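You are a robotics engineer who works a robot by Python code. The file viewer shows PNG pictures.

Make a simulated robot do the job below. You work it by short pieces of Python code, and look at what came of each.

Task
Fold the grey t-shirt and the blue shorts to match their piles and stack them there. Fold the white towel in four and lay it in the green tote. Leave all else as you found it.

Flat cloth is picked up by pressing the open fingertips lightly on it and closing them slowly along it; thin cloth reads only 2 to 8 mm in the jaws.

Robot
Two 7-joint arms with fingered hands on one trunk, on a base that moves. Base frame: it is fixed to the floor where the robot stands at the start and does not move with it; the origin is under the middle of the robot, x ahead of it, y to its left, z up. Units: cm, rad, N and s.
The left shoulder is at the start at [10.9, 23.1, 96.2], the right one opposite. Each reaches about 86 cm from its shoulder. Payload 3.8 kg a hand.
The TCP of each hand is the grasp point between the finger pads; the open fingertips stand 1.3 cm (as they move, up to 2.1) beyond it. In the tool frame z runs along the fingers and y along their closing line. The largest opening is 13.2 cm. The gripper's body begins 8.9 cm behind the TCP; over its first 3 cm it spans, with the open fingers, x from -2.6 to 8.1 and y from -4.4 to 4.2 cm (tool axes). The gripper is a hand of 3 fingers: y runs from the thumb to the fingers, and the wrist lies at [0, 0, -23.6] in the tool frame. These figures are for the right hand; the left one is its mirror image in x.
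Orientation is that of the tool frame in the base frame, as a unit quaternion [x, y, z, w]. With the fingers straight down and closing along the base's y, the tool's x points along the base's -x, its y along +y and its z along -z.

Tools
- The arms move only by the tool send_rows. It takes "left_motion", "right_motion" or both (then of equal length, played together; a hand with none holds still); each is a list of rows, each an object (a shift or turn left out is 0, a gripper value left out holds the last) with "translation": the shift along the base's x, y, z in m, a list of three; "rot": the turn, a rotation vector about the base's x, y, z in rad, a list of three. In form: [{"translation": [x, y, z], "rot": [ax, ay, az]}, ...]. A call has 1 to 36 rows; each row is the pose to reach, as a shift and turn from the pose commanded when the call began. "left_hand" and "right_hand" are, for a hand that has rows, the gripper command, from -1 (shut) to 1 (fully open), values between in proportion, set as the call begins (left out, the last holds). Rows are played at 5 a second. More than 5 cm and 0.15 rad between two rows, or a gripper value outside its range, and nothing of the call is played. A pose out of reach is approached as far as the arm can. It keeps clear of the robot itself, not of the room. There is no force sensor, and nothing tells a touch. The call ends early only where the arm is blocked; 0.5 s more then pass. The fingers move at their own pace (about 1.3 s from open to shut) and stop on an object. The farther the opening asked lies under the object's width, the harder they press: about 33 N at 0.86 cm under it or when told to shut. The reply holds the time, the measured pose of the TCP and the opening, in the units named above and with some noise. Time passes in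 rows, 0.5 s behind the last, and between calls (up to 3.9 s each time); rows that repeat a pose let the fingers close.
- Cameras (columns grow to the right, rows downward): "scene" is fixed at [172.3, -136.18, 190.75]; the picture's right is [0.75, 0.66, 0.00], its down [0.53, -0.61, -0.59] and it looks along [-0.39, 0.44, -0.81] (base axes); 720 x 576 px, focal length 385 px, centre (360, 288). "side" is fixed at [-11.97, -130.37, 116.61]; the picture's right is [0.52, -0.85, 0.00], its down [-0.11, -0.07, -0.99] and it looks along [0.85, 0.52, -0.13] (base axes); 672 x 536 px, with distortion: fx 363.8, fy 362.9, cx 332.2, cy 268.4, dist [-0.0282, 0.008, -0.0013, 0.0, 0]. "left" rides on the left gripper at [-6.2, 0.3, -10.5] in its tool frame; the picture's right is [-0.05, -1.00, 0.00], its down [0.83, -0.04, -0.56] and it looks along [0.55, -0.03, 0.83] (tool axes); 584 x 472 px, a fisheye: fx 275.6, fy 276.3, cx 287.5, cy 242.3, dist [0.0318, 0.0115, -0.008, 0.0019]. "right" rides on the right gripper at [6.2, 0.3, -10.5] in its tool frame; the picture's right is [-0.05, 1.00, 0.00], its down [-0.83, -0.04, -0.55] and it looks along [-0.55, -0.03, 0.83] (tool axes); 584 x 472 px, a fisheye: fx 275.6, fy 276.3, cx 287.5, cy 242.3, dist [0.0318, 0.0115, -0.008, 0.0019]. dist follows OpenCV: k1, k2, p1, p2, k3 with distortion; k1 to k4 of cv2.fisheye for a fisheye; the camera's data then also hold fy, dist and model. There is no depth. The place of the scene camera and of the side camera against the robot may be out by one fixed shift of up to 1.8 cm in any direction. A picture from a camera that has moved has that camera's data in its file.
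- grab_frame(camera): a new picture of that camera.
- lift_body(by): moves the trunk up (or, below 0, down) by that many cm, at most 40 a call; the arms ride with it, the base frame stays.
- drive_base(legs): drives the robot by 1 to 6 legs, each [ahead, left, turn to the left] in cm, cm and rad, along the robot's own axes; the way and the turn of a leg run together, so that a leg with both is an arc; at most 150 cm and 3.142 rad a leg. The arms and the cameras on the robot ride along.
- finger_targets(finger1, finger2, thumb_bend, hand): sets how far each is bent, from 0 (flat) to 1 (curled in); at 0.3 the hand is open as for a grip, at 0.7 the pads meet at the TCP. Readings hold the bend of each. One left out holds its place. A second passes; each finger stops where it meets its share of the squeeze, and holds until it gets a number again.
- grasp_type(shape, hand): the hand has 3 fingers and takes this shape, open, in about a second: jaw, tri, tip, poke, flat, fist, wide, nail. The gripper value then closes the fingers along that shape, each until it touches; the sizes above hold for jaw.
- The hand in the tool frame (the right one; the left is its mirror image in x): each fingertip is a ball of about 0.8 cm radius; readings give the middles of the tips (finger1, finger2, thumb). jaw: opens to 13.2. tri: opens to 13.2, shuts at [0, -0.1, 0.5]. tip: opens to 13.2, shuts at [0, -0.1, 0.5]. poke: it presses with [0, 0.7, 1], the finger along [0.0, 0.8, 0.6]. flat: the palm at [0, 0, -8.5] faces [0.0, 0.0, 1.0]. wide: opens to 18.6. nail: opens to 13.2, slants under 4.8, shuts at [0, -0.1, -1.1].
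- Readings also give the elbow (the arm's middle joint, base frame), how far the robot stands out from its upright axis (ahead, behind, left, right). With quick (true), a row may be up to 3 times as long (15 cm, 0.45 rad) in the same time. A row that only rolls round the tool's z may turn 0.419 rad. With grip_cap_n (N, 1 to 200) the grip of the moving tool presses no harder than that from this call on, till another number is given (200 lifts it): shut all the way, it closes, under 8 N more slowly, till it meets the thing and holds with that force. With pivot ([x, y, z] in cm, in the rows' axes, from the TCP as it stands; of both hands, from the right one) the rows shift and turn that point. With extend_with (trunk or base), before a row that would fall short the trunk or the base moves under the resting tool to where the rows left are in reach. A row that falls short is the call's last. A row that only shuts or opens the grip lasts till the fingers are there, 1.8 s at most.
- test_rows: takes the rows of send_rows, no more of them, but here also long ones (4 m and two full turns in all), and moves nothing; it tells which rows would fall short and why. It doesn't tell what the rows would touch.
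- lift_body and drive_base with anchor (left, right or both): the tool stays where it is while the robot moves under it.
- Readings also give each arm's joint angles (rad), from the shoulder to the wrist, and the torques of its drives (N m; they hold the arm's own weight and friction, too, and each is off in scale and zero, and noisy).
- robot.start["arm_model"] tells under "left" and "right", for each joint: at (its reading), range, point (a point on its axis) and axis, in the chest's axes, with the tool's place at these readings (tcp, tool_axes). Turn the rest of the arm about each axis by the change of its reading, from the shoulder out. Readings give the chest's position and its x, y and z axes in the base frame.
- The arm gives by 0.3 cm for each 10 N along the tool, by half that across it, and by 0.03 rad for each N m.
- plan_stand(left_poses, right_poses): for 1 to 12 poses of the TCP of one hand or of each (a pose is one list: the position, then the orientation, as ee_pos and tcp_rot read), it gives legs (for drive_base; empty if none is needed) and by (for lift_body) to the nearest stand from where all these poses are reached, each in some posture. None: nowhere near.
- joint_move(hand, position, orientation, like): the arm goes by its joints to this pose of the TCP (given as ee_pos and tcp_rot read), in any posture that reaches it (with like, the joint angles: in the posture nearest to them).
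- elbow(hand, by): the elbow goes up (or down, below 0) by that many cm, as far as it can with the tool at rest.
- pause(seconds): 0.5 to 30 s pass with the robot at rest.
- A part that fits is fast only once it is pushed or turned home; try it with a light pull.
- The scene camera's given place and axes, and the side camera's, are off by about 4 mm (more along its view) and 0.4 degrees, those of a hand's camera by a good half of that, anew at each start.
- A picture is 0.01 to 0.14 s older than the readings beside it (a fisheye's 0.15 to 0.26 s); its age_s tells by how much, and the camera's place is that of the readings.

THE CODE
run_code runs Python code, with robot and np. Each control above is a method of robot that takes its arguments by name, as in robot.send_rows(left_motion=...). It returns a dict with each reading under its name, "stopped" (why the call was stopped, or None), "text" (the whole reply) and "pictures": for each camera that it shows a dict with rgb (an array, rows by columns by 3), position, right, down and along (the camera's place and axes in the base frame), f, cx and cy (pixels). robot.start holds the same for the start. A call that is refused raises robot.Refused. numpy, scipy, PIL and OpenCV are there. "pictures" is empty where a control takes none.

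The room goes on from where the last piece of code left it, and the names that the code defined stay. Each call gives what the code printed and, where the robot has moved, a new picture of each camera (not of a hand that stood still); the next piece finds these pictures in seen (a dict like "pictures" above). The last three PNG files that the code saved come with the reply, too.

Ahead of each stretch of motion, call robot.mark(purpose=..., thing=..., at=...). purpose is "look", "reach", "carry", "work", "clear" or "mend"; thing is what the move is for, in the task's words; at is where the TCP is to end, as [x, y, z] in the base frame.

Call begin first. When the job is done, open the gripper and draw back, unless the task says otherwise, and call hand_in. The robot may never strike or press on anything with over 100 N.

Request:
begin()

```text
The code runs in /workdir/runs/start0.
clock: 0.0
left_ee_pos: [50.98, 16.57, 106.77]
left_tcp_rot: [0.0, 1.0, 0.0, 0.001]
left_width: 13.18
left_shape: jaw
left_bend: [0.3, 0.3, 0.3]
left_fingertips: [[-1.32, 7.41, 0.53], [1.18, 7.35, 0.57], [0.0, -7.45, 0.37]]
left_joint angles: [2.897, 1.086, -1.56, 1.29, -0.984, 2.011, -0.663]
left_joint torques: [13.08, 0.41, 4.81, -2.47, -0.02, 0.03, -0.12]
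left_elbow: [32.56, 35.72, 116.24]
right_ee_pos: [40.83, -15.97, 99.47]
right_tcp_rot: [0.0, 1.0, 0.001, 0.002]
right_width: 13.19
right_shape: jaw
right_bend: [0.3, 0.3, 0.3]
right_fingertips: [[1.25, 7.38, 0.5], [-1.18, 7.36, 0.53], [-0.02, -7.49, 0.36]]
right_joint angles: [2.524, 1.244, -1.018, 1.888, 2.185, -2.011, -0.159]
right_joint torques: [10.3, 1.58, 5.9, -0.73, -0.05, -0.01, -0.04]
right_elbow: [34.39, -41.42, 108.98]
trunk travel left (down, up): [-23.9, 24.2]
robot x, y, heading: [0.0, 0.07, 0.0]
stands out: [59.6, 29.9, 42.7, 48.5]
chest position: [6.56, -0.03, 94.51]
chest axes: [[0.8098, 0.0, -0.5867], [0.0, 1.0, 0.0], [0.5867, 0.0, 0.8098]]
at 0 s; pictures: scene, right, left, side
```

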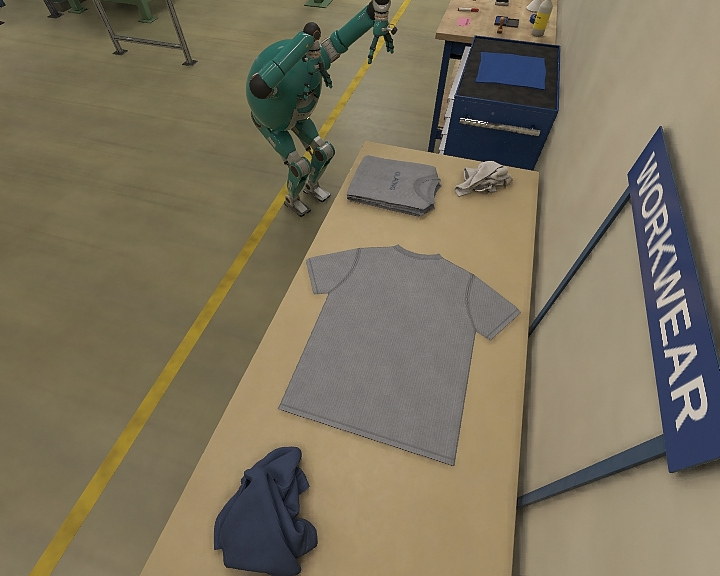

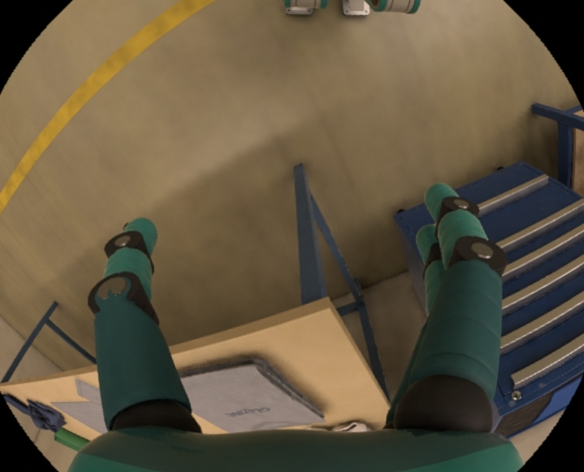

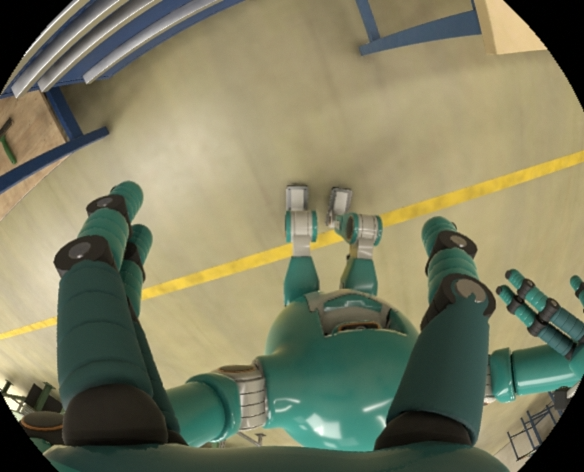

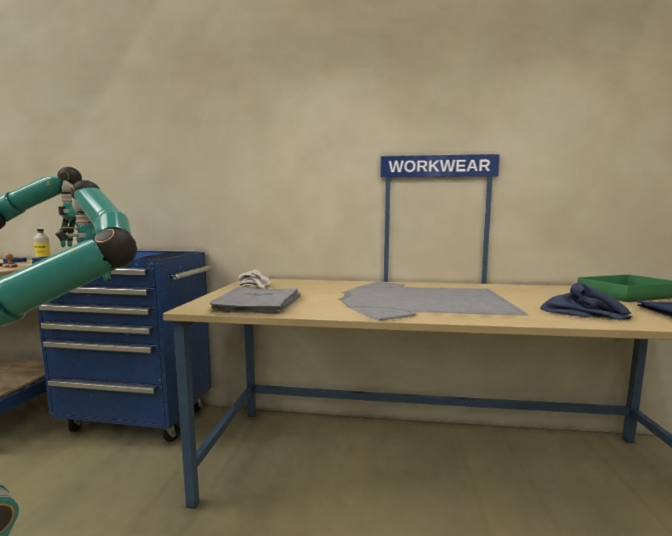

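```python
import numpy as np, cv2, json
from PIL import Image
print(robot.start.keys())
for k,v in robot.start['pictures'].items():
    print(k,{a:(b if a!='rgb' else b.shape) for a,b in v.items()})
print(robot.start['arm_model'])
P=robot.start['pictures']
def save(img,name,box=None,s=2):
    if box is not None:
        img=img[box[1]:box[3],box[0]:box[2]]
    Image.fromarray(cv2.resize(img,None,fx=s,fy=s,interpolation=cv2.INTER_CUBIC)).save(name)
save(P['scene']['rgb'],'a.png',(320,130,560,250),5)
save(P['scene']['rgb'],'b.png',(120,220,560,576),3)
save(P['side']['rgb'],'c.png',(150,240,672,360),3)
print([m for m in dir(robot) if not m.startswith('_')])
```

```text
dict_keys(['stopped', 'text', 'clock', 'left_ee_pos', 'left_tcp_rot', 'left_width', 'left_shape', 'left_bend', 'left_fingertips', 'left_joint angles', 'left_joint torques', 'left_elbow', 'right_ee_pos', 'right_tcp_rot', 'right_width', 'right_shape', 'right_bend', 'right_fingertips', 'right_joint angles', 'right_joint torques', 'right_elbow', 'trunk travel left (down, up)', 'robot x, y, heading', 'stands out', 'chest position', 'chest axes', 'pictures', 'arm_model'])
scene {'position': array([ 172.3 , -136.18,  190.75]), 'right': array([0.7525, 0.6586, 0.    ]), 'down': array([ 0.5337, -0.6097, -0.586 ]), 'along': array([-0.386 ,  0.441 , -0.8103]), 'f': 385.3, 'cx': 360.0, 'cy': 288.0, 'age_s': 0.123, 'rgb': (576, 720, 3)}
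right {'position': array([ 34.64, -15.49, 109.93]), 'right': array([ 0.0518,  0.9987, -0.001 ]), 'down': array([ 0.83  , -0.0425,  0.5563]), 'along': array([ 0.5555, -0.0296, -0.8311]), 'f': 275.6, 'cx': 287.5, 'cy': 242.3, 'fy': 276.3, 'dist': array([ 0.0318,  0.0115, -0.008 ,  0.0019]), 'model': 'fisheye', 'age_s': 0.21, 'rgb': (472, 584, 3)}
left {'position': array([ 56.93,  17.02, 117.28]), 'right': array([ 0.0544, -0.9985, -0.0014]), 'down': array([-0.8306, -0.0459,  0.555 ]), 'along': array([-0.5543, -0.029 , -0.8318]), 'f': 275.6, 'cx': 287.5, 'cy': 242.3, 'fy': 276.3, 'dist': array([ 0.0318,  0.0115, -0.008 ,  0.0019]), 'model': 'fisheye', 'age_s': 0.174, 'rgb': (472, 584, 3)}
side {'position': array([ -11.97, -130.37,  116.61]), 'right': array([ 0.5198, -0.8543,  0.    ]), 'down': array([-0.1143, -0.0695, -0.991 ]), 'along': array([ 0.8466,  0.5152, -0.1338]), 'f': 363.8, 'cx': 332.2, 'cy': 268.4, 'fy': 362.9, 'dist': array([-0.0282,  0.008 , -0.0013,  0.    ,  0.    ]), 'model': 'radial', 'age_s': 0.116, 'rgb': (536, 672, 3)}
{'left': {'at': [2.8976, 1.08647, -1.56067, 1.28997, -0.98367, 2.00992, -0.6634], 'range': [[-1.15192, 2.96706], [-0.40143, 2.56563], [-2.56563, 2.56563], [0.03491, 2.51327], [-2.86234, 2.86234], [-2.00713, 2.00713], [-3.00197, 3.00197]], 'point': [[2.0, 17.39, 0.0], [2.49, 23.1, 3.84], [4.14, 27.68, 12.2], [8.47, 35.78, 33.03], [10.75, 31.06, 41.51], [14.84, 16.63, 55.1], [18.07, 16.63, 50.65]], 'axis': [[0.0, -0.9553, -0.2955], [-0.9704, -0.0714, 0.2308], [-0.1706, -0.4737, -0.864], [0.9721, 0.0625, -0.2262], [-0.2022, 0.7127, -0.6717], [0.6378, 0.6163, 0.4619], [-0.5867, 0.0002, 0.8098]], 'slides': [False, False, False, False, False, False, False], 'tcp': [28.71, 16.63, 35.96], 'tool_axes': [[-0.8098, -0.0005, -0.5867], [-0.0003, 1.0, -0.0005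], [0.5867, -0.0002, -0.8098]]}, 'right': {'at': [2.52392, 1.24372, -1.01753, 1.88914, 2.18498, -2.0101, -0.15917], 'range': [[-1.15192, 2.96706], [-0.40143, 2.56563], [-2.56563, 2.56563], [0.03491, 2.51327], [-2.86234, 2.86234], [-2.00713, 2.00713], [-3.00197, 3.00197]], 'point': [[2.0, -17.39, 0.0], [3.18, -23.2, 3.54], [6.47, -29.31, 10.27], [14.05, -41.41, 28.0], [13.7, -34.0, 34.65], [10.99, -15.91, 43.31], [14.22, -15.91, 38.86]], 'axis': [[0.0, -0.9553, 0.2955], [0.8152, -0.1712, -0.5533], [0.3399, -0.6322, 0.6963], [-0.94, -0.2515, 0.2305], [-0.1342, 0.8939, 0.4277], [0.798, -0.1584, 0.5814], [0.5888, -0.0006, -0.8083]], 'slides': [False, False, False, False, False, False, False], 'tcp': [24.9, -15.92, 24.21], 'tool_axes': [[-0.8083, -0.0002, -0.5888], [0.0002, 1.0, -0.0006], [0.5888, -0.0006, -0.8083]]}}
['Refused', 'start']
at 0 s; pictures: a.png, b.png, c.png
```

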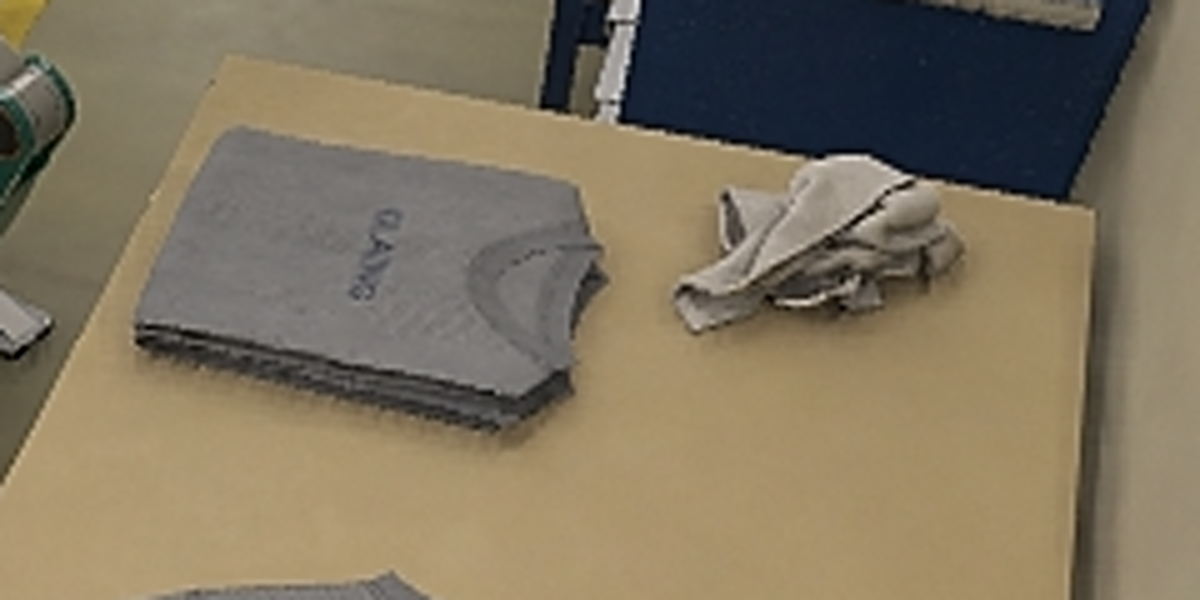

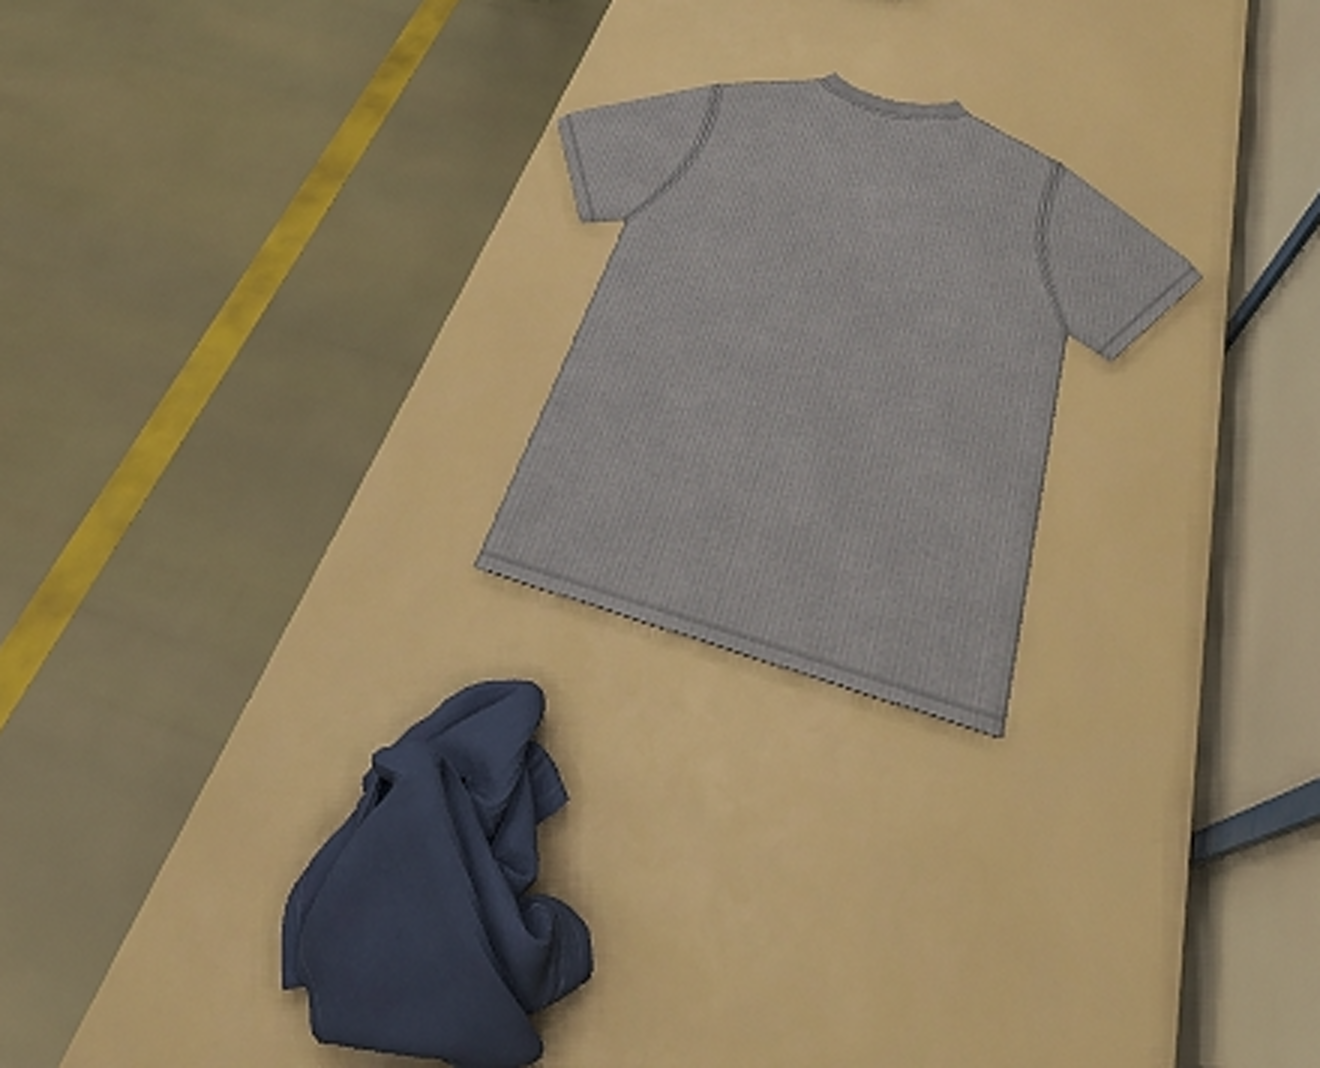

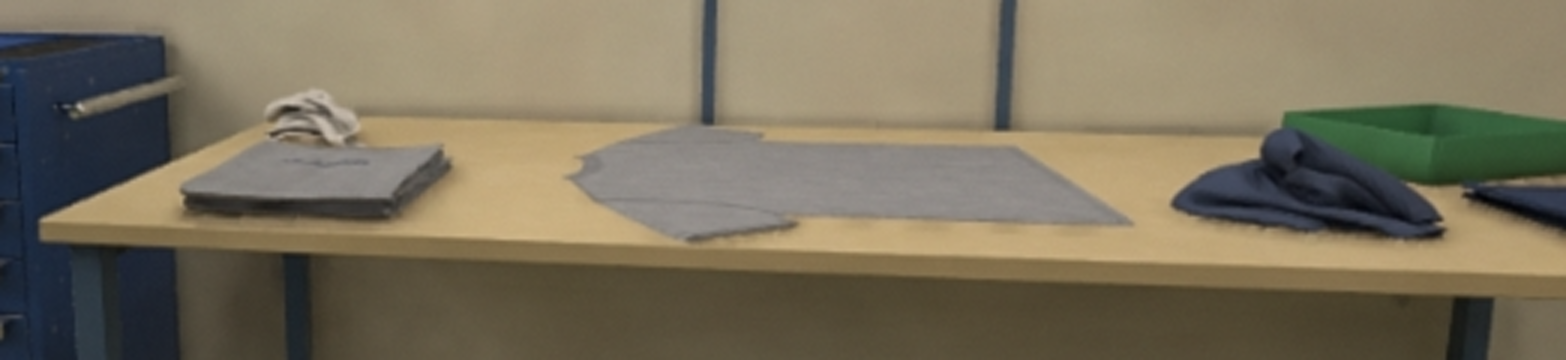

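```python
def ray(c,u,v):
    K=np.array([[c['f'],0,c['cx']],[0,c.get('fy',c['f']),c['cy']],[0,0,1]])
    pts=np.array([[[u,v]]],float)
    m=c.get('model')
    if m=='fisheye':
        xd=np.array([(u-c['cx'])/c['f'],(v-c['cy'])/c['fy']]); td=np.linalg.norm(xd); k=c['dist']; t=td
        for i in range(20):
            f=t*(1+k[0]*t**2+k[1]*t**4+k[2]*t**6+k[3]*t**8)-td
            df=1+3*k[0]*t**2+5*k[1]*t**4+7*k[2]*t**6+9*k[3]*t**8
            t-=f/df
        d=np.array([*(np.sin(t)*xd/max(td,1e-9)),np.cos(t)])
    elif m=='radial':
        x=cv2.undistortPoints(pts,K,np.array(c['dist']))[0,0]; d=np.array([x[0],x[1],1])
    else:
        d=np.array([(u-c['cx'])/c['f'],(v-c['cy'])/c['f'],1])
    w=d[0]*c['right']+d[1]*c['down']+d[2]*c['along']
    return np.array(c['position'],float),w/np.linalg.norm(w)
def proj(c,p):
    p=np.asarray(p,float); q=p-c['position']
    x,y,z=q@c['right'],q@c['down'],q@c['along']
    m=c.get('model')
    if m=='fisheye':
        r=np.hypot(x,y); t=np.arctan2(r,z); k=c['dist']
        td=t*(1+k[0]*t**2+k[1]*t**4+k[2]*t**6+k[3]*t**8)
        s=td/np.maximum(r,1e-9)
        return np.stack([c['cx']+c['f']*x*s,c['cy']+c['fy']*y*s],-1)
    x=x/z;y=y/z
    if m=='radial':
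        k1,k2,p1,p2,k3=c['dist']; r2=x*x+y*y; f=1+k1*r2+k2*r2**2+k3*r2**3
        x,y=x*f+2*p1*x*y+p2*(r2+2*x*x), y*f+p1*(r2+2*y*y)+2*p2*x*y
    return np.stack([c['cx']+c['f']*x,c['cy']+c.get('fy',c['f'])*y],-1)
def onz(c,u,v,z):
    o,d=ray(c,u,v); return o+d*(z-o[2])/d[2]
def tri(*obs):
    A=np.zeros((3,3));b=np.zeros(3);R=[]
    for c,u,v in obs:
        o,d=ray(c,u,v); M=np.eye(3)-np.outer(d,d); A+=M;b+=M@o;R.append((o,M))
    p=np.linalg.solve(A,b); return p,[float(np.linalg.norm(M@(p-o))) for o,M in R]
np.set_printoptions(precision=2,suppress=True,linewidth=160)
S,D=P['scene'],P['side']
pairs={'tablecorner':((365.5,141),(163.5,314)),
'hem near':((278.5,408.7),(527,314.7)),
'hem far':((454.3,465.5),(488,288.7)),
'sleeve near top':((306.3,259.5),(379,320)),
'sleeve near bot':((314,293.5),(415.5,314.3)),
'sleeve far bot':((490.7,340),(405,284.3)),
'pile near corner':((347,194.5),(279.5,305.5)),
'pile near left':((365.5,155.5),(210.5,303.5)),
}
for k,(a,b) in pairs.items():
    print(k,*tri((S,*a),(D,*b)))
```

```text
tablecorner [ 65.86 -10.61  82.55] [0.27452866685693944, 0.27452866685695354]
hem near [ 131.31 -124.38   82.93] [0.20318464700918523, 0.2031846470091898]
hem far [ 176.72 -104.55   83.06] [0.3838830365116128, 0.38388303651159905]
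sleeve near top [ 98.16 -81.4   83.11] [0.5100494404941696, 0.5100494404941772]
sleeve near bot [110.91 -90.03  83.21] [0.28276151592048226, 0.28276151592050813]
sleeve far bot [165.27 -66.26  83.5 ] [0.2364340899785181, 0.23643408997853604]
pile near corner [ 87.55 -47.43  85.89] [0.16135336640311246, 0.16135336640313827]
pile near left [ 76.69 -23.3   86.06] [0.4579858407092141, 0.4579858407092304]
at 0 s; pictures: none, as the robot has not moved
```

```python
ZT=82.5
A=onz(S,365.5,141,ZT);B=onz(S,140,575,ZT);C=onz(S,539,172,ZT);E=onz(S,512,575,ZT)
print(A,B,C,E)
e=(B-A)/np.linalg.norm(B-A); e2=(E-C)/np.linalg.norm(E-C); print(e,e2,np.arctan2(e[1],e[0]),np.arctan2(e2[1],e2[0]), np.linalg.norm(C-A))
A2=onz(D,163.5,314,ZT);B2=onz(D,671,332.5,ZT);print(A2,B2)
```

```text
[ 65.5  -10.17  82.5 ] [ 136.   -169.97   82.5 ] [138.64  22.73  82.5 ] [ 199.08 -114.76   82.5 ]
[ 0.4  -0.91  0.  ] [ 0.4  -0.92  0.  ] -1.1553256843708741 -1.1566796970921758 80.20068995770343
[ 65.53 -11.37  82.5 ] [ 131.57 -163.99   82.5 ]
at 0 s; pictures: none, as the robot has not moved
```

```python
TH=0.415
O=np.array([65.5,-10.3,0.])
RT=np.array([[np.cos(TH),-np.sin(TH),0],[np.sin(TH),np.cos(TH),0],[0,0,1]])
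def t2b(p): return np.asarray(p,float)@RT.T+O
def b2t(p): return (np.asarray(p,float)-O)@RT
def ortho(c,X0,X1,Y0,Y1,z=None,s=6,name='o.png',grid=10,marks=None,gain=1.0,gamma=1.0):
    # picture: up = +X (into table), left = +Y
    if z is None: z=ZT
    xs=np.arange(X1,X0,-1/s); ys=np.arange(Y1,Y0,-1/s)
    YY,XX=np.meshgrid(ys,xs)
    p=t2b(np.stack([XX,YY,np.full_like(XX,z)],-1))
    uv=proj(c,p).astype(np.float32)
    img=cv2.remap(c['rgb'],uv[...,0],uv[...,1],cv2.INTER_CUBIC)
    if c.get('model')!='fisheye':
        img[((p-c['position'])@c['along'])<0]=0
    img=(np.clip((img/255.*gain),0,1)**gamma*255).astype(np.uint8)
    if grid:
        ov=img.copy()
        for X in np.arange(np.ceil(X0/grid)*grid,X1+.1,grid):
            r=int(round((X1-X)*s)); cv2.line(ov,(0,r),(img.shape[1],r),(0,255,255),1)
        for Y in np.arange(np.ceil(Y0/grid)*grid,Y1+.1,grid):
            cc=int(round((Y1-Y)*s)); cv2.line(ov,(cc,0),(cc,img.shape[0]),(0,255,255),1)
        img=cv2.addWeighted(ov,0.3,img,0.7,0)
        for X in np.arange(np.ceil(X0/grid)*grid,X1+.1,grid):
            r=int(round((X1-X)*s)); cv2.putText(img,'%d'%X,(2,r-2),0,0.45,(255,255,0),1)
        for Y in np.arange(np.ceil(Y0/grid)*grid,Y1+.1,grid):
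            cc=int(round((Y1-Y)*s)); cv2.putText(img,'%d'%Y,(cc+2,12),0,0.45,(255,255,0),1)
    if marks is not None:
        for m in marks:
            cv2.circle(img,(int((Y1-m[1])*s),int((X1-m[0])*s)),4,(255,0,0),1)
    if name: Image.fromarray(img).save(name)
    return img
ortho(S,-10,90,-200,10,name='a.png',s=7)
ortho(S,0,80,-50,5,z=86,name='b.png',s=12,grid=5)
ortho(D,-10,90,-260,10,name='c.png',s=5)
print(b2t([0,0,0]), b2t(S['position']), b2t(D['position']))
for nm,uv in dict(hemN=(278.5,408.7),hemF=(454.3,465.5),slNt=(306.3,259.5),slNb=(314,293.5),pitN=(328.5,293),pitF=(476,331),slFb=(490.7,340),slFt=(520.7,312),shF=(473.5,274.5),shN=(360,248),neckN=(398,244.5),neckF=(439.5,254)).items():
    print(nm,b2t(onz(S,*uv,82.9)))
```

```text
[-55.79  35.83   0.  ] [  46.98 -158.26  190.75] [-119.31  -78.64  116.61]
hemN [  14.29 -130.73   82.9 ]
hemF [  63.94 -130.67   82.9 ]
slNt [  1.09 -77.44  82.9 ]
slNb [  9.32 -90.75  82.9 ]
pitN [ 13.98 -89.07  82.9 ]
pitF [ 64.09 -88.91  82.9 ]
slFb [ 68.93 -90.79  82.9 ]
slFt [ 77.25 -77.27  82.9 ]
shF [ 60.25 -66.15  82.9 ]
shN [ 18.11 -66.24  82.9 ]
neckN [ 31.23 -60.28  82.9 ]
neckF [ 46.99 -60.27  82.9 ]
at 0 s; pictures: a.png, b.png, c.png
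```

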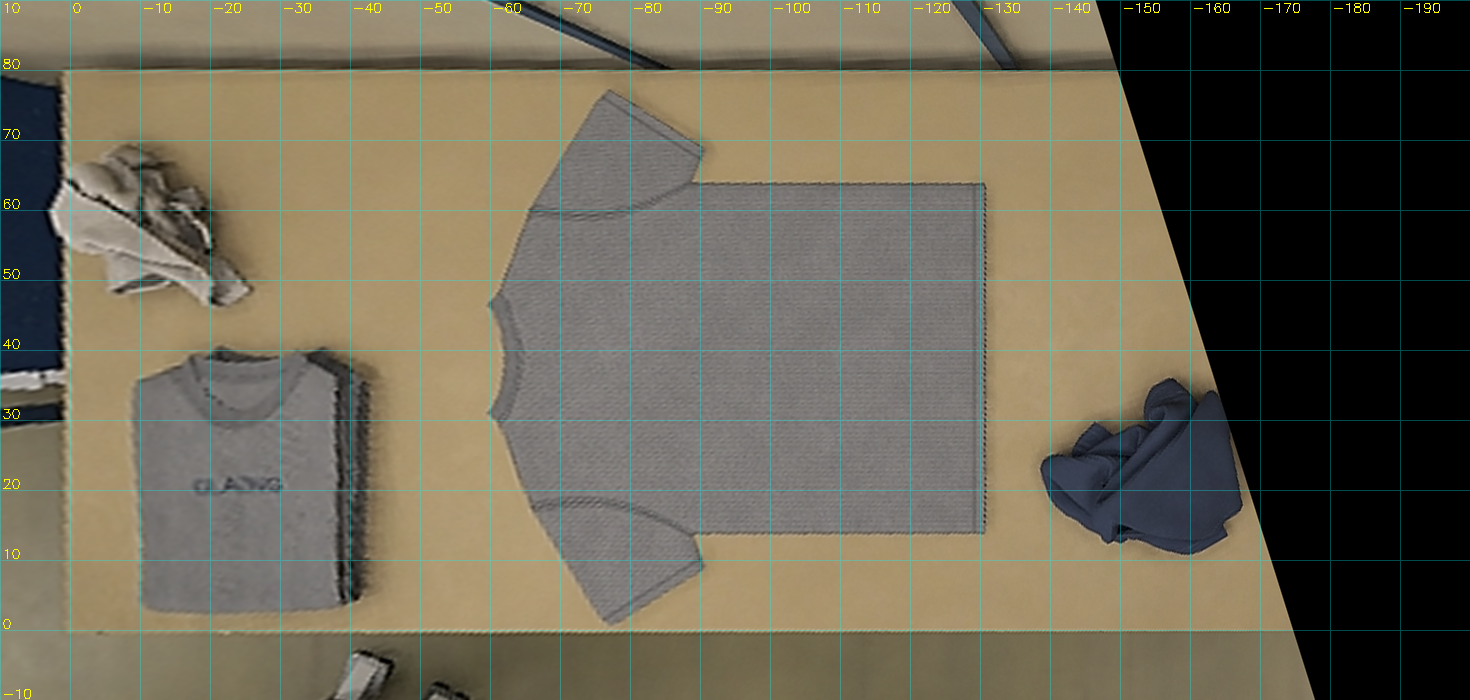

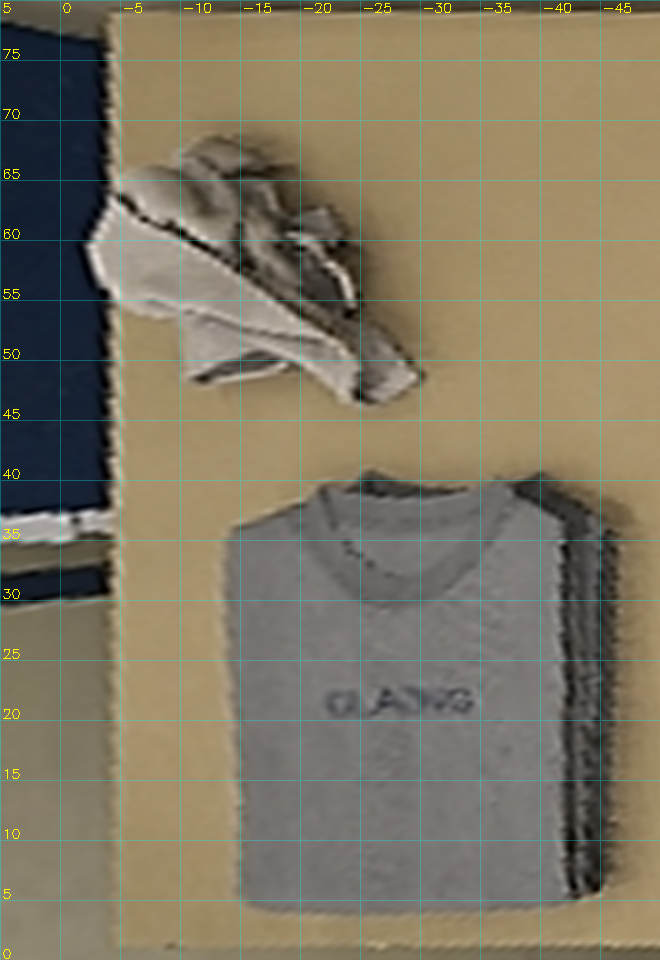

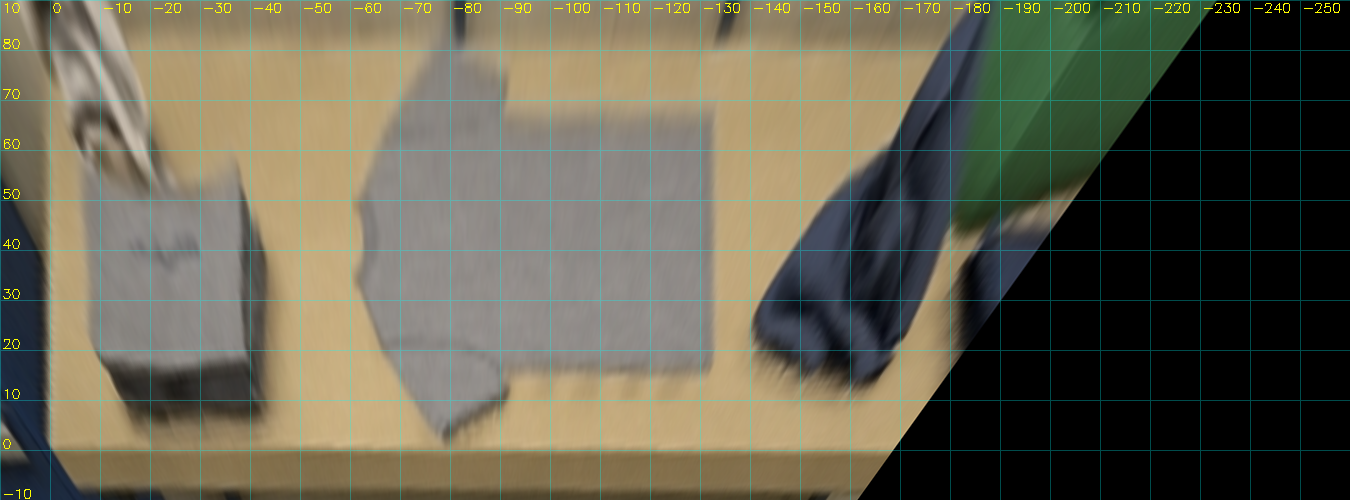

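```python
save(S['rgb'],'a.png',(220,0,420,230),5)
save(P['left']['rgb'],'b.png',(180,150,480,472),3)
save(P['right']['rgb'],'c.png',(0,280,420,472),3)
from scipy.spatial.transform import Rotation as Rot
for z in [60,70,83,95]:
  for x in [70,75,80,90,100,120]:
    r=robot.plan_stand(right_poses=[[x,-23,z,0,1,0,0]])
    print(x,z,{k:v for k,v in r.items() if k in('legs','by')} if isinstance(r,dict) else r)
print(r)
```

```text
70 60 {'legs': [[7.5, 0.0, 0.0]], 'by': -10.0}
75 60 {'legs': [[15.0, 0.0, 0.0]], 'by': 0.0}
80 60 {'legs': [[22.5, 0.0, 0.0]], 'by': 0.0}
90 60 {'legs': [[30.0, 0.0, 0.0]], 'by': 0.0}
100 60 {'legs': [[37.5, 0.0, 0.0]], 'by': -10.0}
120 60 {'legs': [[52.5, 15.0, 0.0], [0.0, 0.0, 0.262]], 'by': -20.0}
70 70 {'legs': [[7.5, 0.0, 0.0]], 'by': -10.0}
75 70 {'legs': [[15.0, 0.0, 0.0]], 'by': 0.0}
80 70 {'legs': [[22.5, 0.0, 0.0]], 'by': 0.0}
90 70 {'legs': [[30.0, 0.0, 0.0]], 'by': 0.0}
100 70 {'legs': [[37.5, 0.0, 0.0]], 'by': -10.0}
120 70 {'legs': [[60.0, 22.5, 0.0], [0.0, 0.0, 0.262]], 'by': -10.0}
70 83 {'legs': [[15.0, 0.0, 0.0]], 'by': 0.0}
75 83 {'legs': [[15.0, 0.0, 0.0]], 'by': 0.0}
80 83 {'legs': [[22.5, 0.0, 0.0]], 'by': 0.0}
90 83 {'legs': [[30.0, 0.0, 0.0]], 'by': 0.0}
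100 83 {'legs': [[45.0, 7.5, 0.0]], 'by': 0.0}
120 83 {'legs': [[60.0, 22.5, 0.0], [0.0, 0.0, 0.262]], 'by': 0.0}
70 95 {'legs': [[15.0, 0.0, 0.0]], 'by': 0.0}
75 95 {'legs': [[22.5, 0.0, 0.0]], 'by': 0.0}
80 95 {'legs': [[22.5, 0.0, 0.0]], 'by': 10.0}
90 95 {'legs': [[37.5, 0.0, 0.0]], 'by': 0.0}
100 95 {'legs': [[45.0, 7.5, 0.0]], 'by': 0.0}
120 95 {'legs': [[60.0, 22.5, 0.0], [0.0, 0.0, 0.524]], 'by': 10.0}
{'stopped': None, 'text': 'legs: [[60.0, 22.5, 0.0], [0.0, 0.0, 0.524]]\nby: 10.0', 'legs': [[60.0, 22.5, 0.0], [0.0, 0.0, 0.524]], 'by': 10.0, 'pictures': {}}
at 0 s; pictures: scene, side, a.png, b.png, c.png
```

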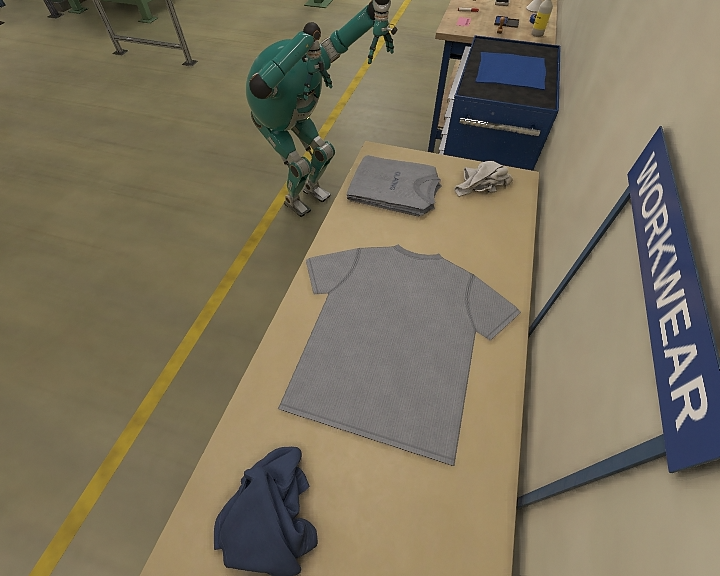

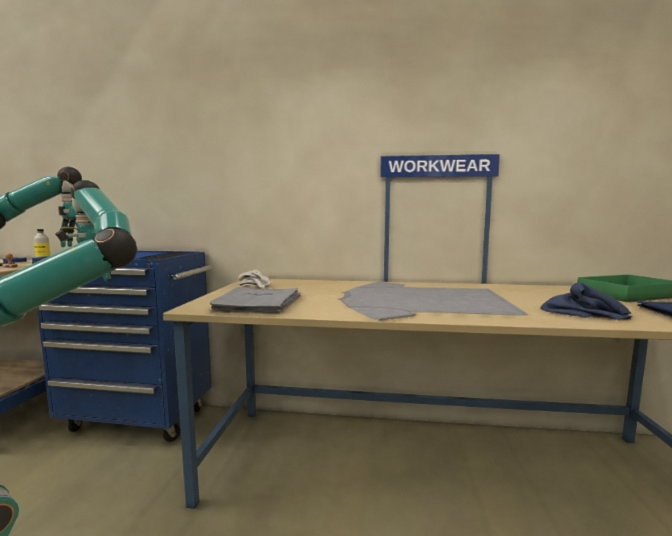

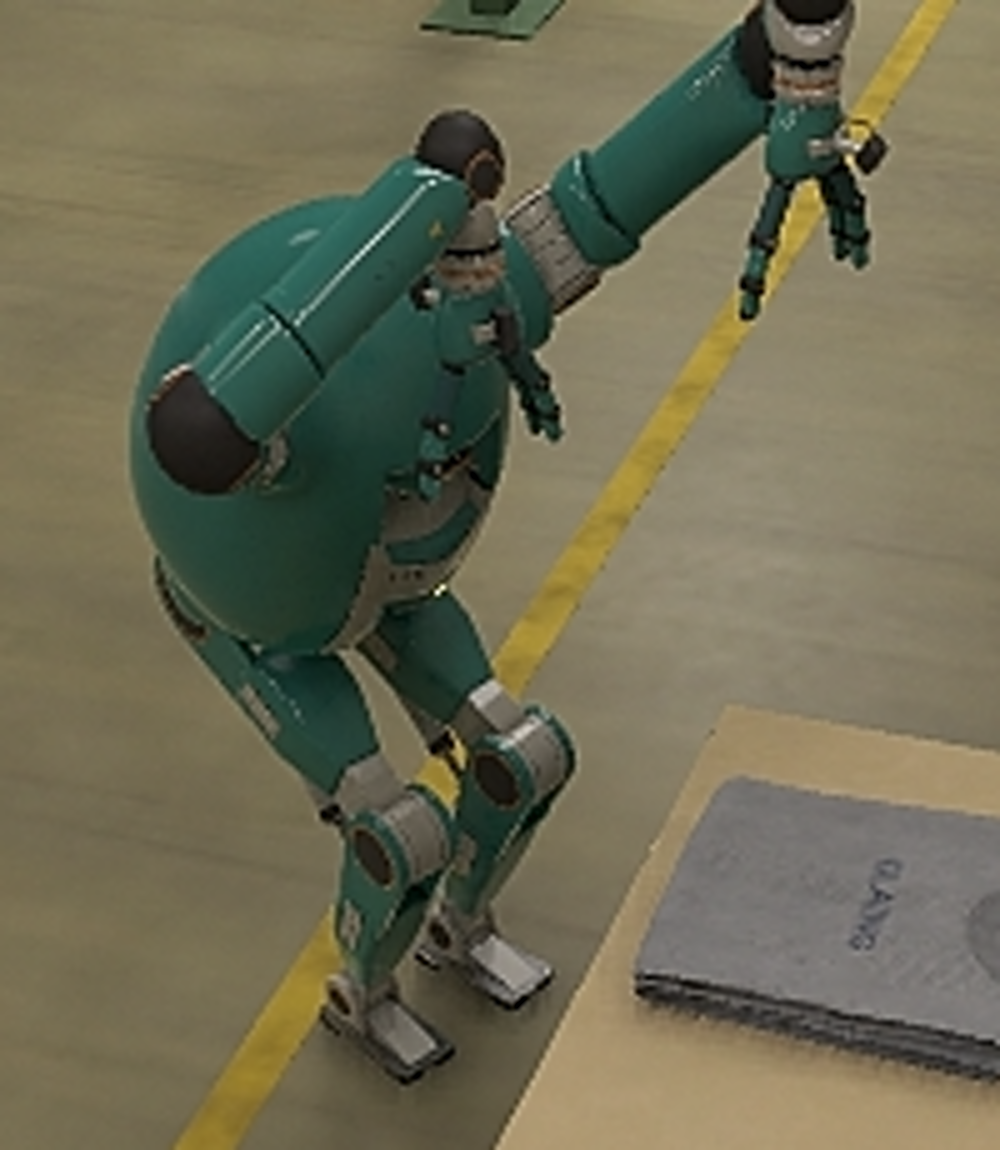

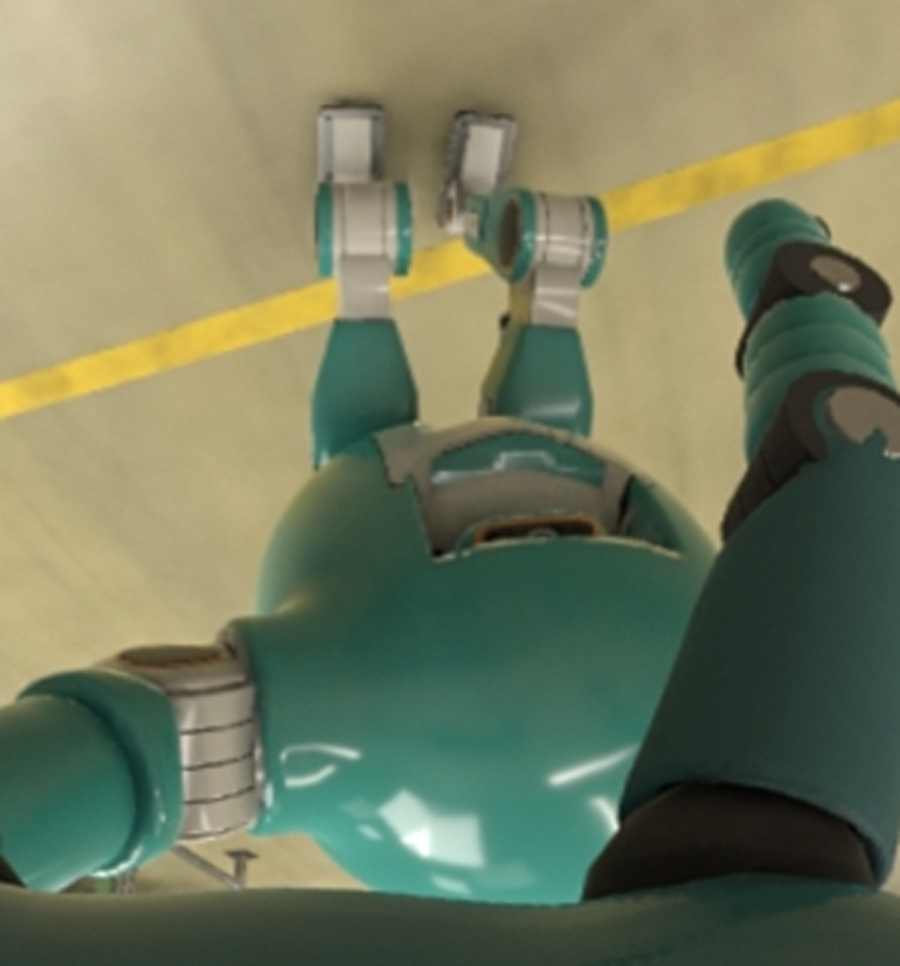

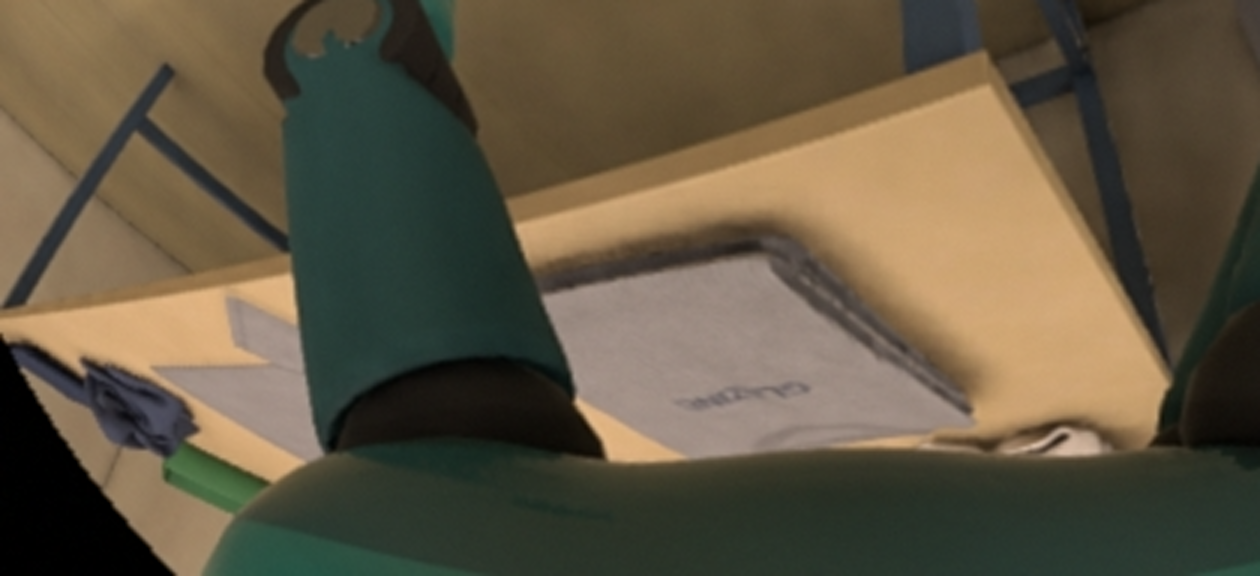

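```python
AM=robot.start['arm_model']
def rotv(a,t):
    a=np.asarray(a,float); a=a/np.linalg.norm(a); K=np.array([[0,-a[2],a[1]],[a[2],0,-a[0]],[-a[1],a[0],0]])
    return np.eye(3)+np.sin(t)*K+(1-np.cos(t))*K@K
def fk(h,q,full=False):
    m=AM[h]; R=np.eye(3); t=np.zeros(3); pts=[];axs=[]
    for i in range(7):
        a=np.array(m['axis'][i]);p=np.array(m['point'][i])
        pts.append(R@p+t); axs.append(R@a/np.linalg.norm(a))
        Ri=rotv(a,q[i]-m['at'][i])
        t=R@(p-Ri@p)+t; R=R@Ri
    T=R@np.array(m['tcp'])+t; Rt=R@np.array(m['tool_axes']).T
    return (T,Rt,np.array(pts),np.array(axs)) if full else (T,Rt)
r=robot.start
Cp=np.array(r['chest position']);Cr=np.array(r['chest axes']).T
for h in('left','right'):
    T,Rt,pts,ax=fk(h,r[h+'_joint angles'],True)
    print(Cp+Cr@T, r[h+'_ee_pos']); print(Cr@Rt); print(pts@Cr.T+Cp)
    print(fk(h,np.zeros(7),True))
robot.mark(purpose='reach',thing='grey t-shirt',at=[51,16.6,130])
st=robot.lift_body(by=22)
print(st['text'])
```

```text
[ 50.9   16.6  106.77] [50.98, 16.57, 106.77]
[[-1. -0. -0.]
 [-0.  1.  0.]
 [ 0.  0. -1.]]
[[  8.18  17.36  93.34]
 [ 10.83  23.07  96.16]
 [ 17.08  27.65 101.96]
 [ 32.81  35.74 116.28]
 [ 39.63  31.01 121.81]
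 [ 50.91  16.58 130.41]
 [ 50.91  16.58 124.91]]
(array([  2.  ,  24.28, -85.65]), array([[ 0.,  1., -0.],
       [ 1., -0., -0.],
       [-0., -0., -1.]]), array([[  2.  ,  17.39,   0.  ],
       [  2.  ,  24.29,  -0.  ],
       [  2.  ,  24.29,  -9.68],
       [  4.96,  24.28, -32.25],
       [  2.  ,  24.28, -41.77],
       [  2.  ,  24.28, -62.01],
       [  2.  ,  24.28, -67.51]]), array([[ 0.  , -0.96, -0.3 ],
       [ 1.  , -0.  , -0.  ],
       [-0.  ,  0.  ,  1.  ],
       [ 0.  , -1.  , -0.  ],
       [ 0.  ,  0.  ,  1.  ],
       [ 0.  , -1.  ,  0.  ],
       [ 0.  ,  0.  ,  1.  ]]))
[ 40.95 -15.98  99.52] [40.83, -15.97, 99.47]
[[-1.  0.  0.]
 [ 0.  1. -0.]
 [-0. -0. -1.]]
[[  8.18 -17.42  93.34]
 [ 11.21 -23.23  95.51]
 [ 17.82 -29.34  99.03]
 [ 34.36 -41.45 108.94]
 [ 37.99 -34.04 114.53]
 [ 40.9  -15.96 123.14]
 [ 40.9  -15.96 117.65]]
(array([  2.  , -24.29, -85.62]), array([[-0.,  1., -0.],
       [ 1.,  0.,  0.],
       [ 0., -0., -1.]]), array([[  2.  , -17.39,   0.  ],
       [  2.  , -24.3 ,  -0.  ],
       [  2.  , -24.29,  -9.67],
       [  4.96, -24.3 , -32.24],
       [  2.  , -24.29, -41.75],
       [  2.  , -24.3 , -61.99],
       [  2.  , -24.29, -67.49]]), array([[ 0.  , -0.96,  0.3 ],
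       [-1.  , -0.  ,  0.  ],
       [-0.  ,  0.  , -1.  ],
       [-0.  , -1.  , -0.  ],
       [-0.  ,  0.  , -1.  ],
       [-0.  , -1.  , -0.  ],
       [-0.  ,  0.  , -1.  ]]))
clock: 3.8
left_ee_pos: [50.94, 16.69, 128.65]
left_tcp_rot: [0.0, 1.0, 0.001, 0.002]
left_width: 13.18
left_shape: jaw
left_bend: [0.3, 0.3, 0.3]
left_fingertips: [[-1.32, 7.41, 0.53], [1.18, 7.35, 0.57], [0.0, -7.45, 0.37]]
left_joint angles: [2.389, 0.869, -1.501, 0.956, -1.073, 2.007, -0.89]
left_joint torques: [15.63, 3.33, 4.38, -2.18, -0.04, 0.04, -0.09]
left_elbow: [28.63, 31.43, 138.4]
right_ee_pos: [41.04, -15.95, 121.41]
right_tcp_rot: [0.0, 1.0, 0.0, -0.001]
right_width: 13.19
right_shape: jaw
right_bend: [0.3, 0.3, 0.3]
right_fingertips: [[1.25, 7.38, 0.5], [-1.18, 7.36, 0.53], [-0.02, -7.49, 0.36]]
right_joint angles: [2.04, 1.084, -0.995, 1.677, 2.039, -2.009, -0.356]
right_joint torques: [12.5, 3.35, 6.65, -0.51, -0.12, -0.09, 0.01]
right_elbow: [29.52, -39.85, 130.94]
trunk travel left (down, up): [-45.9, 2.2]
robot x, y, heading: [0.0, 0.07, 0.0]
stands out: [59.7, 28.0, 38.4, 47.0]
chest position: [0.2, 0.05, 116.44]
chest axes: [[0.9741, 0.0, -0.226], [0.0, 1.0, 0.0], [0.226, 0.0, 0.9741]]
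at 4 s; pictures: scene, right, left, side
```

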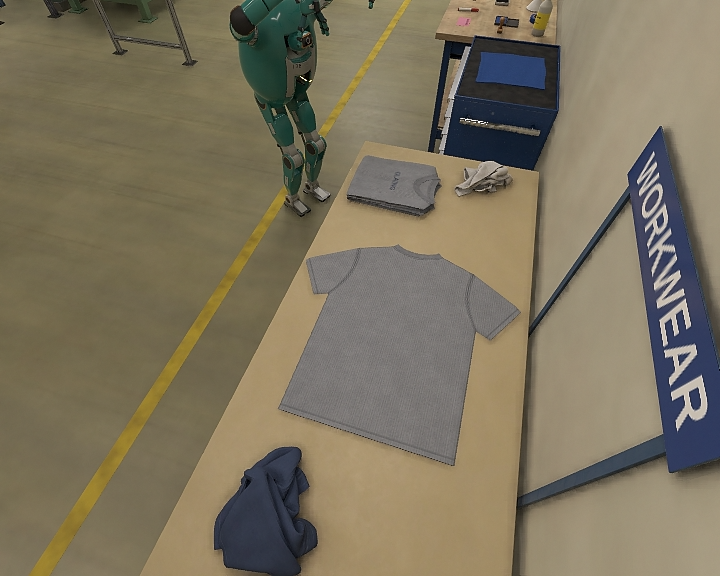

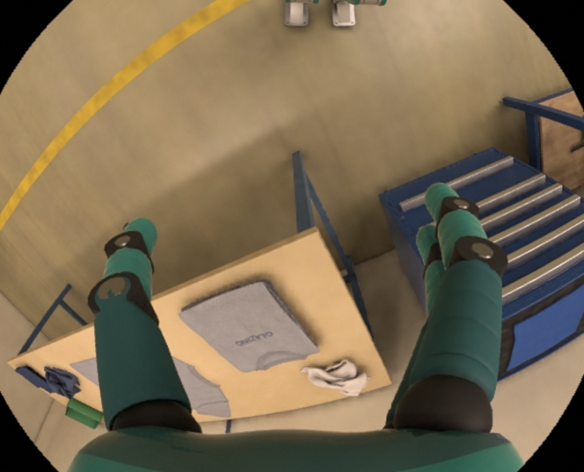

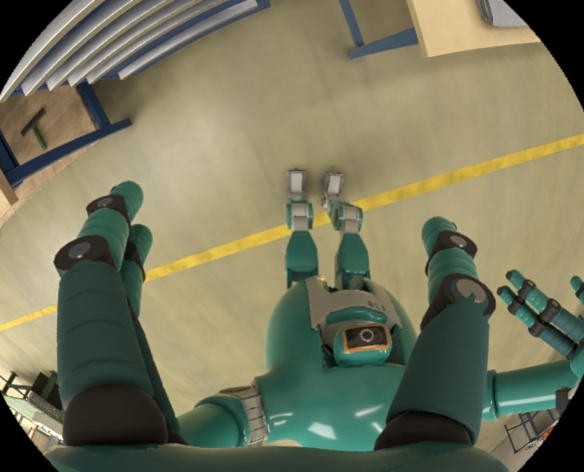

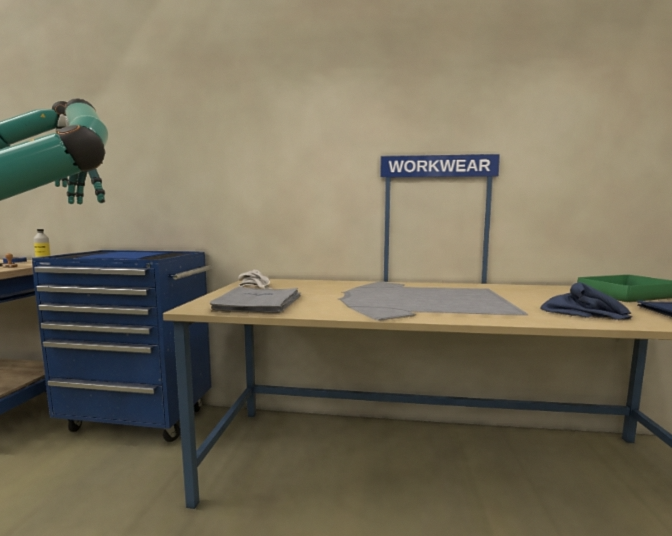

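```python
P1=dict(seen); P0=P
save(seen['scene']['rgb'],'a.png',(220,0,360,230),6)
save(seen['left']['rgb'],'b.png',(240,150,440,450),4)
save(seen['right']['rgb'],'c.png',(0,200,420,450),3)
print(tri((P0['right'],329,297.5),(P1['right'],316,227)), tri((P0['right'],329,297.5),(P1['right'],316,227),(S,365.5,141),(D,163.5,314)))
```

```text
(array([ 65.92, -10.73,  79.3 ]), [0.15073576041142572, 0.15073576041142217]) (array([ 64.95, -10.75,  81.84]), [1.1595113195859095, 0.5562589893298093, 1.0032188503300583, 1.0198342973901826])
at 4 s; pictures: a.png, b.png, c.png
```

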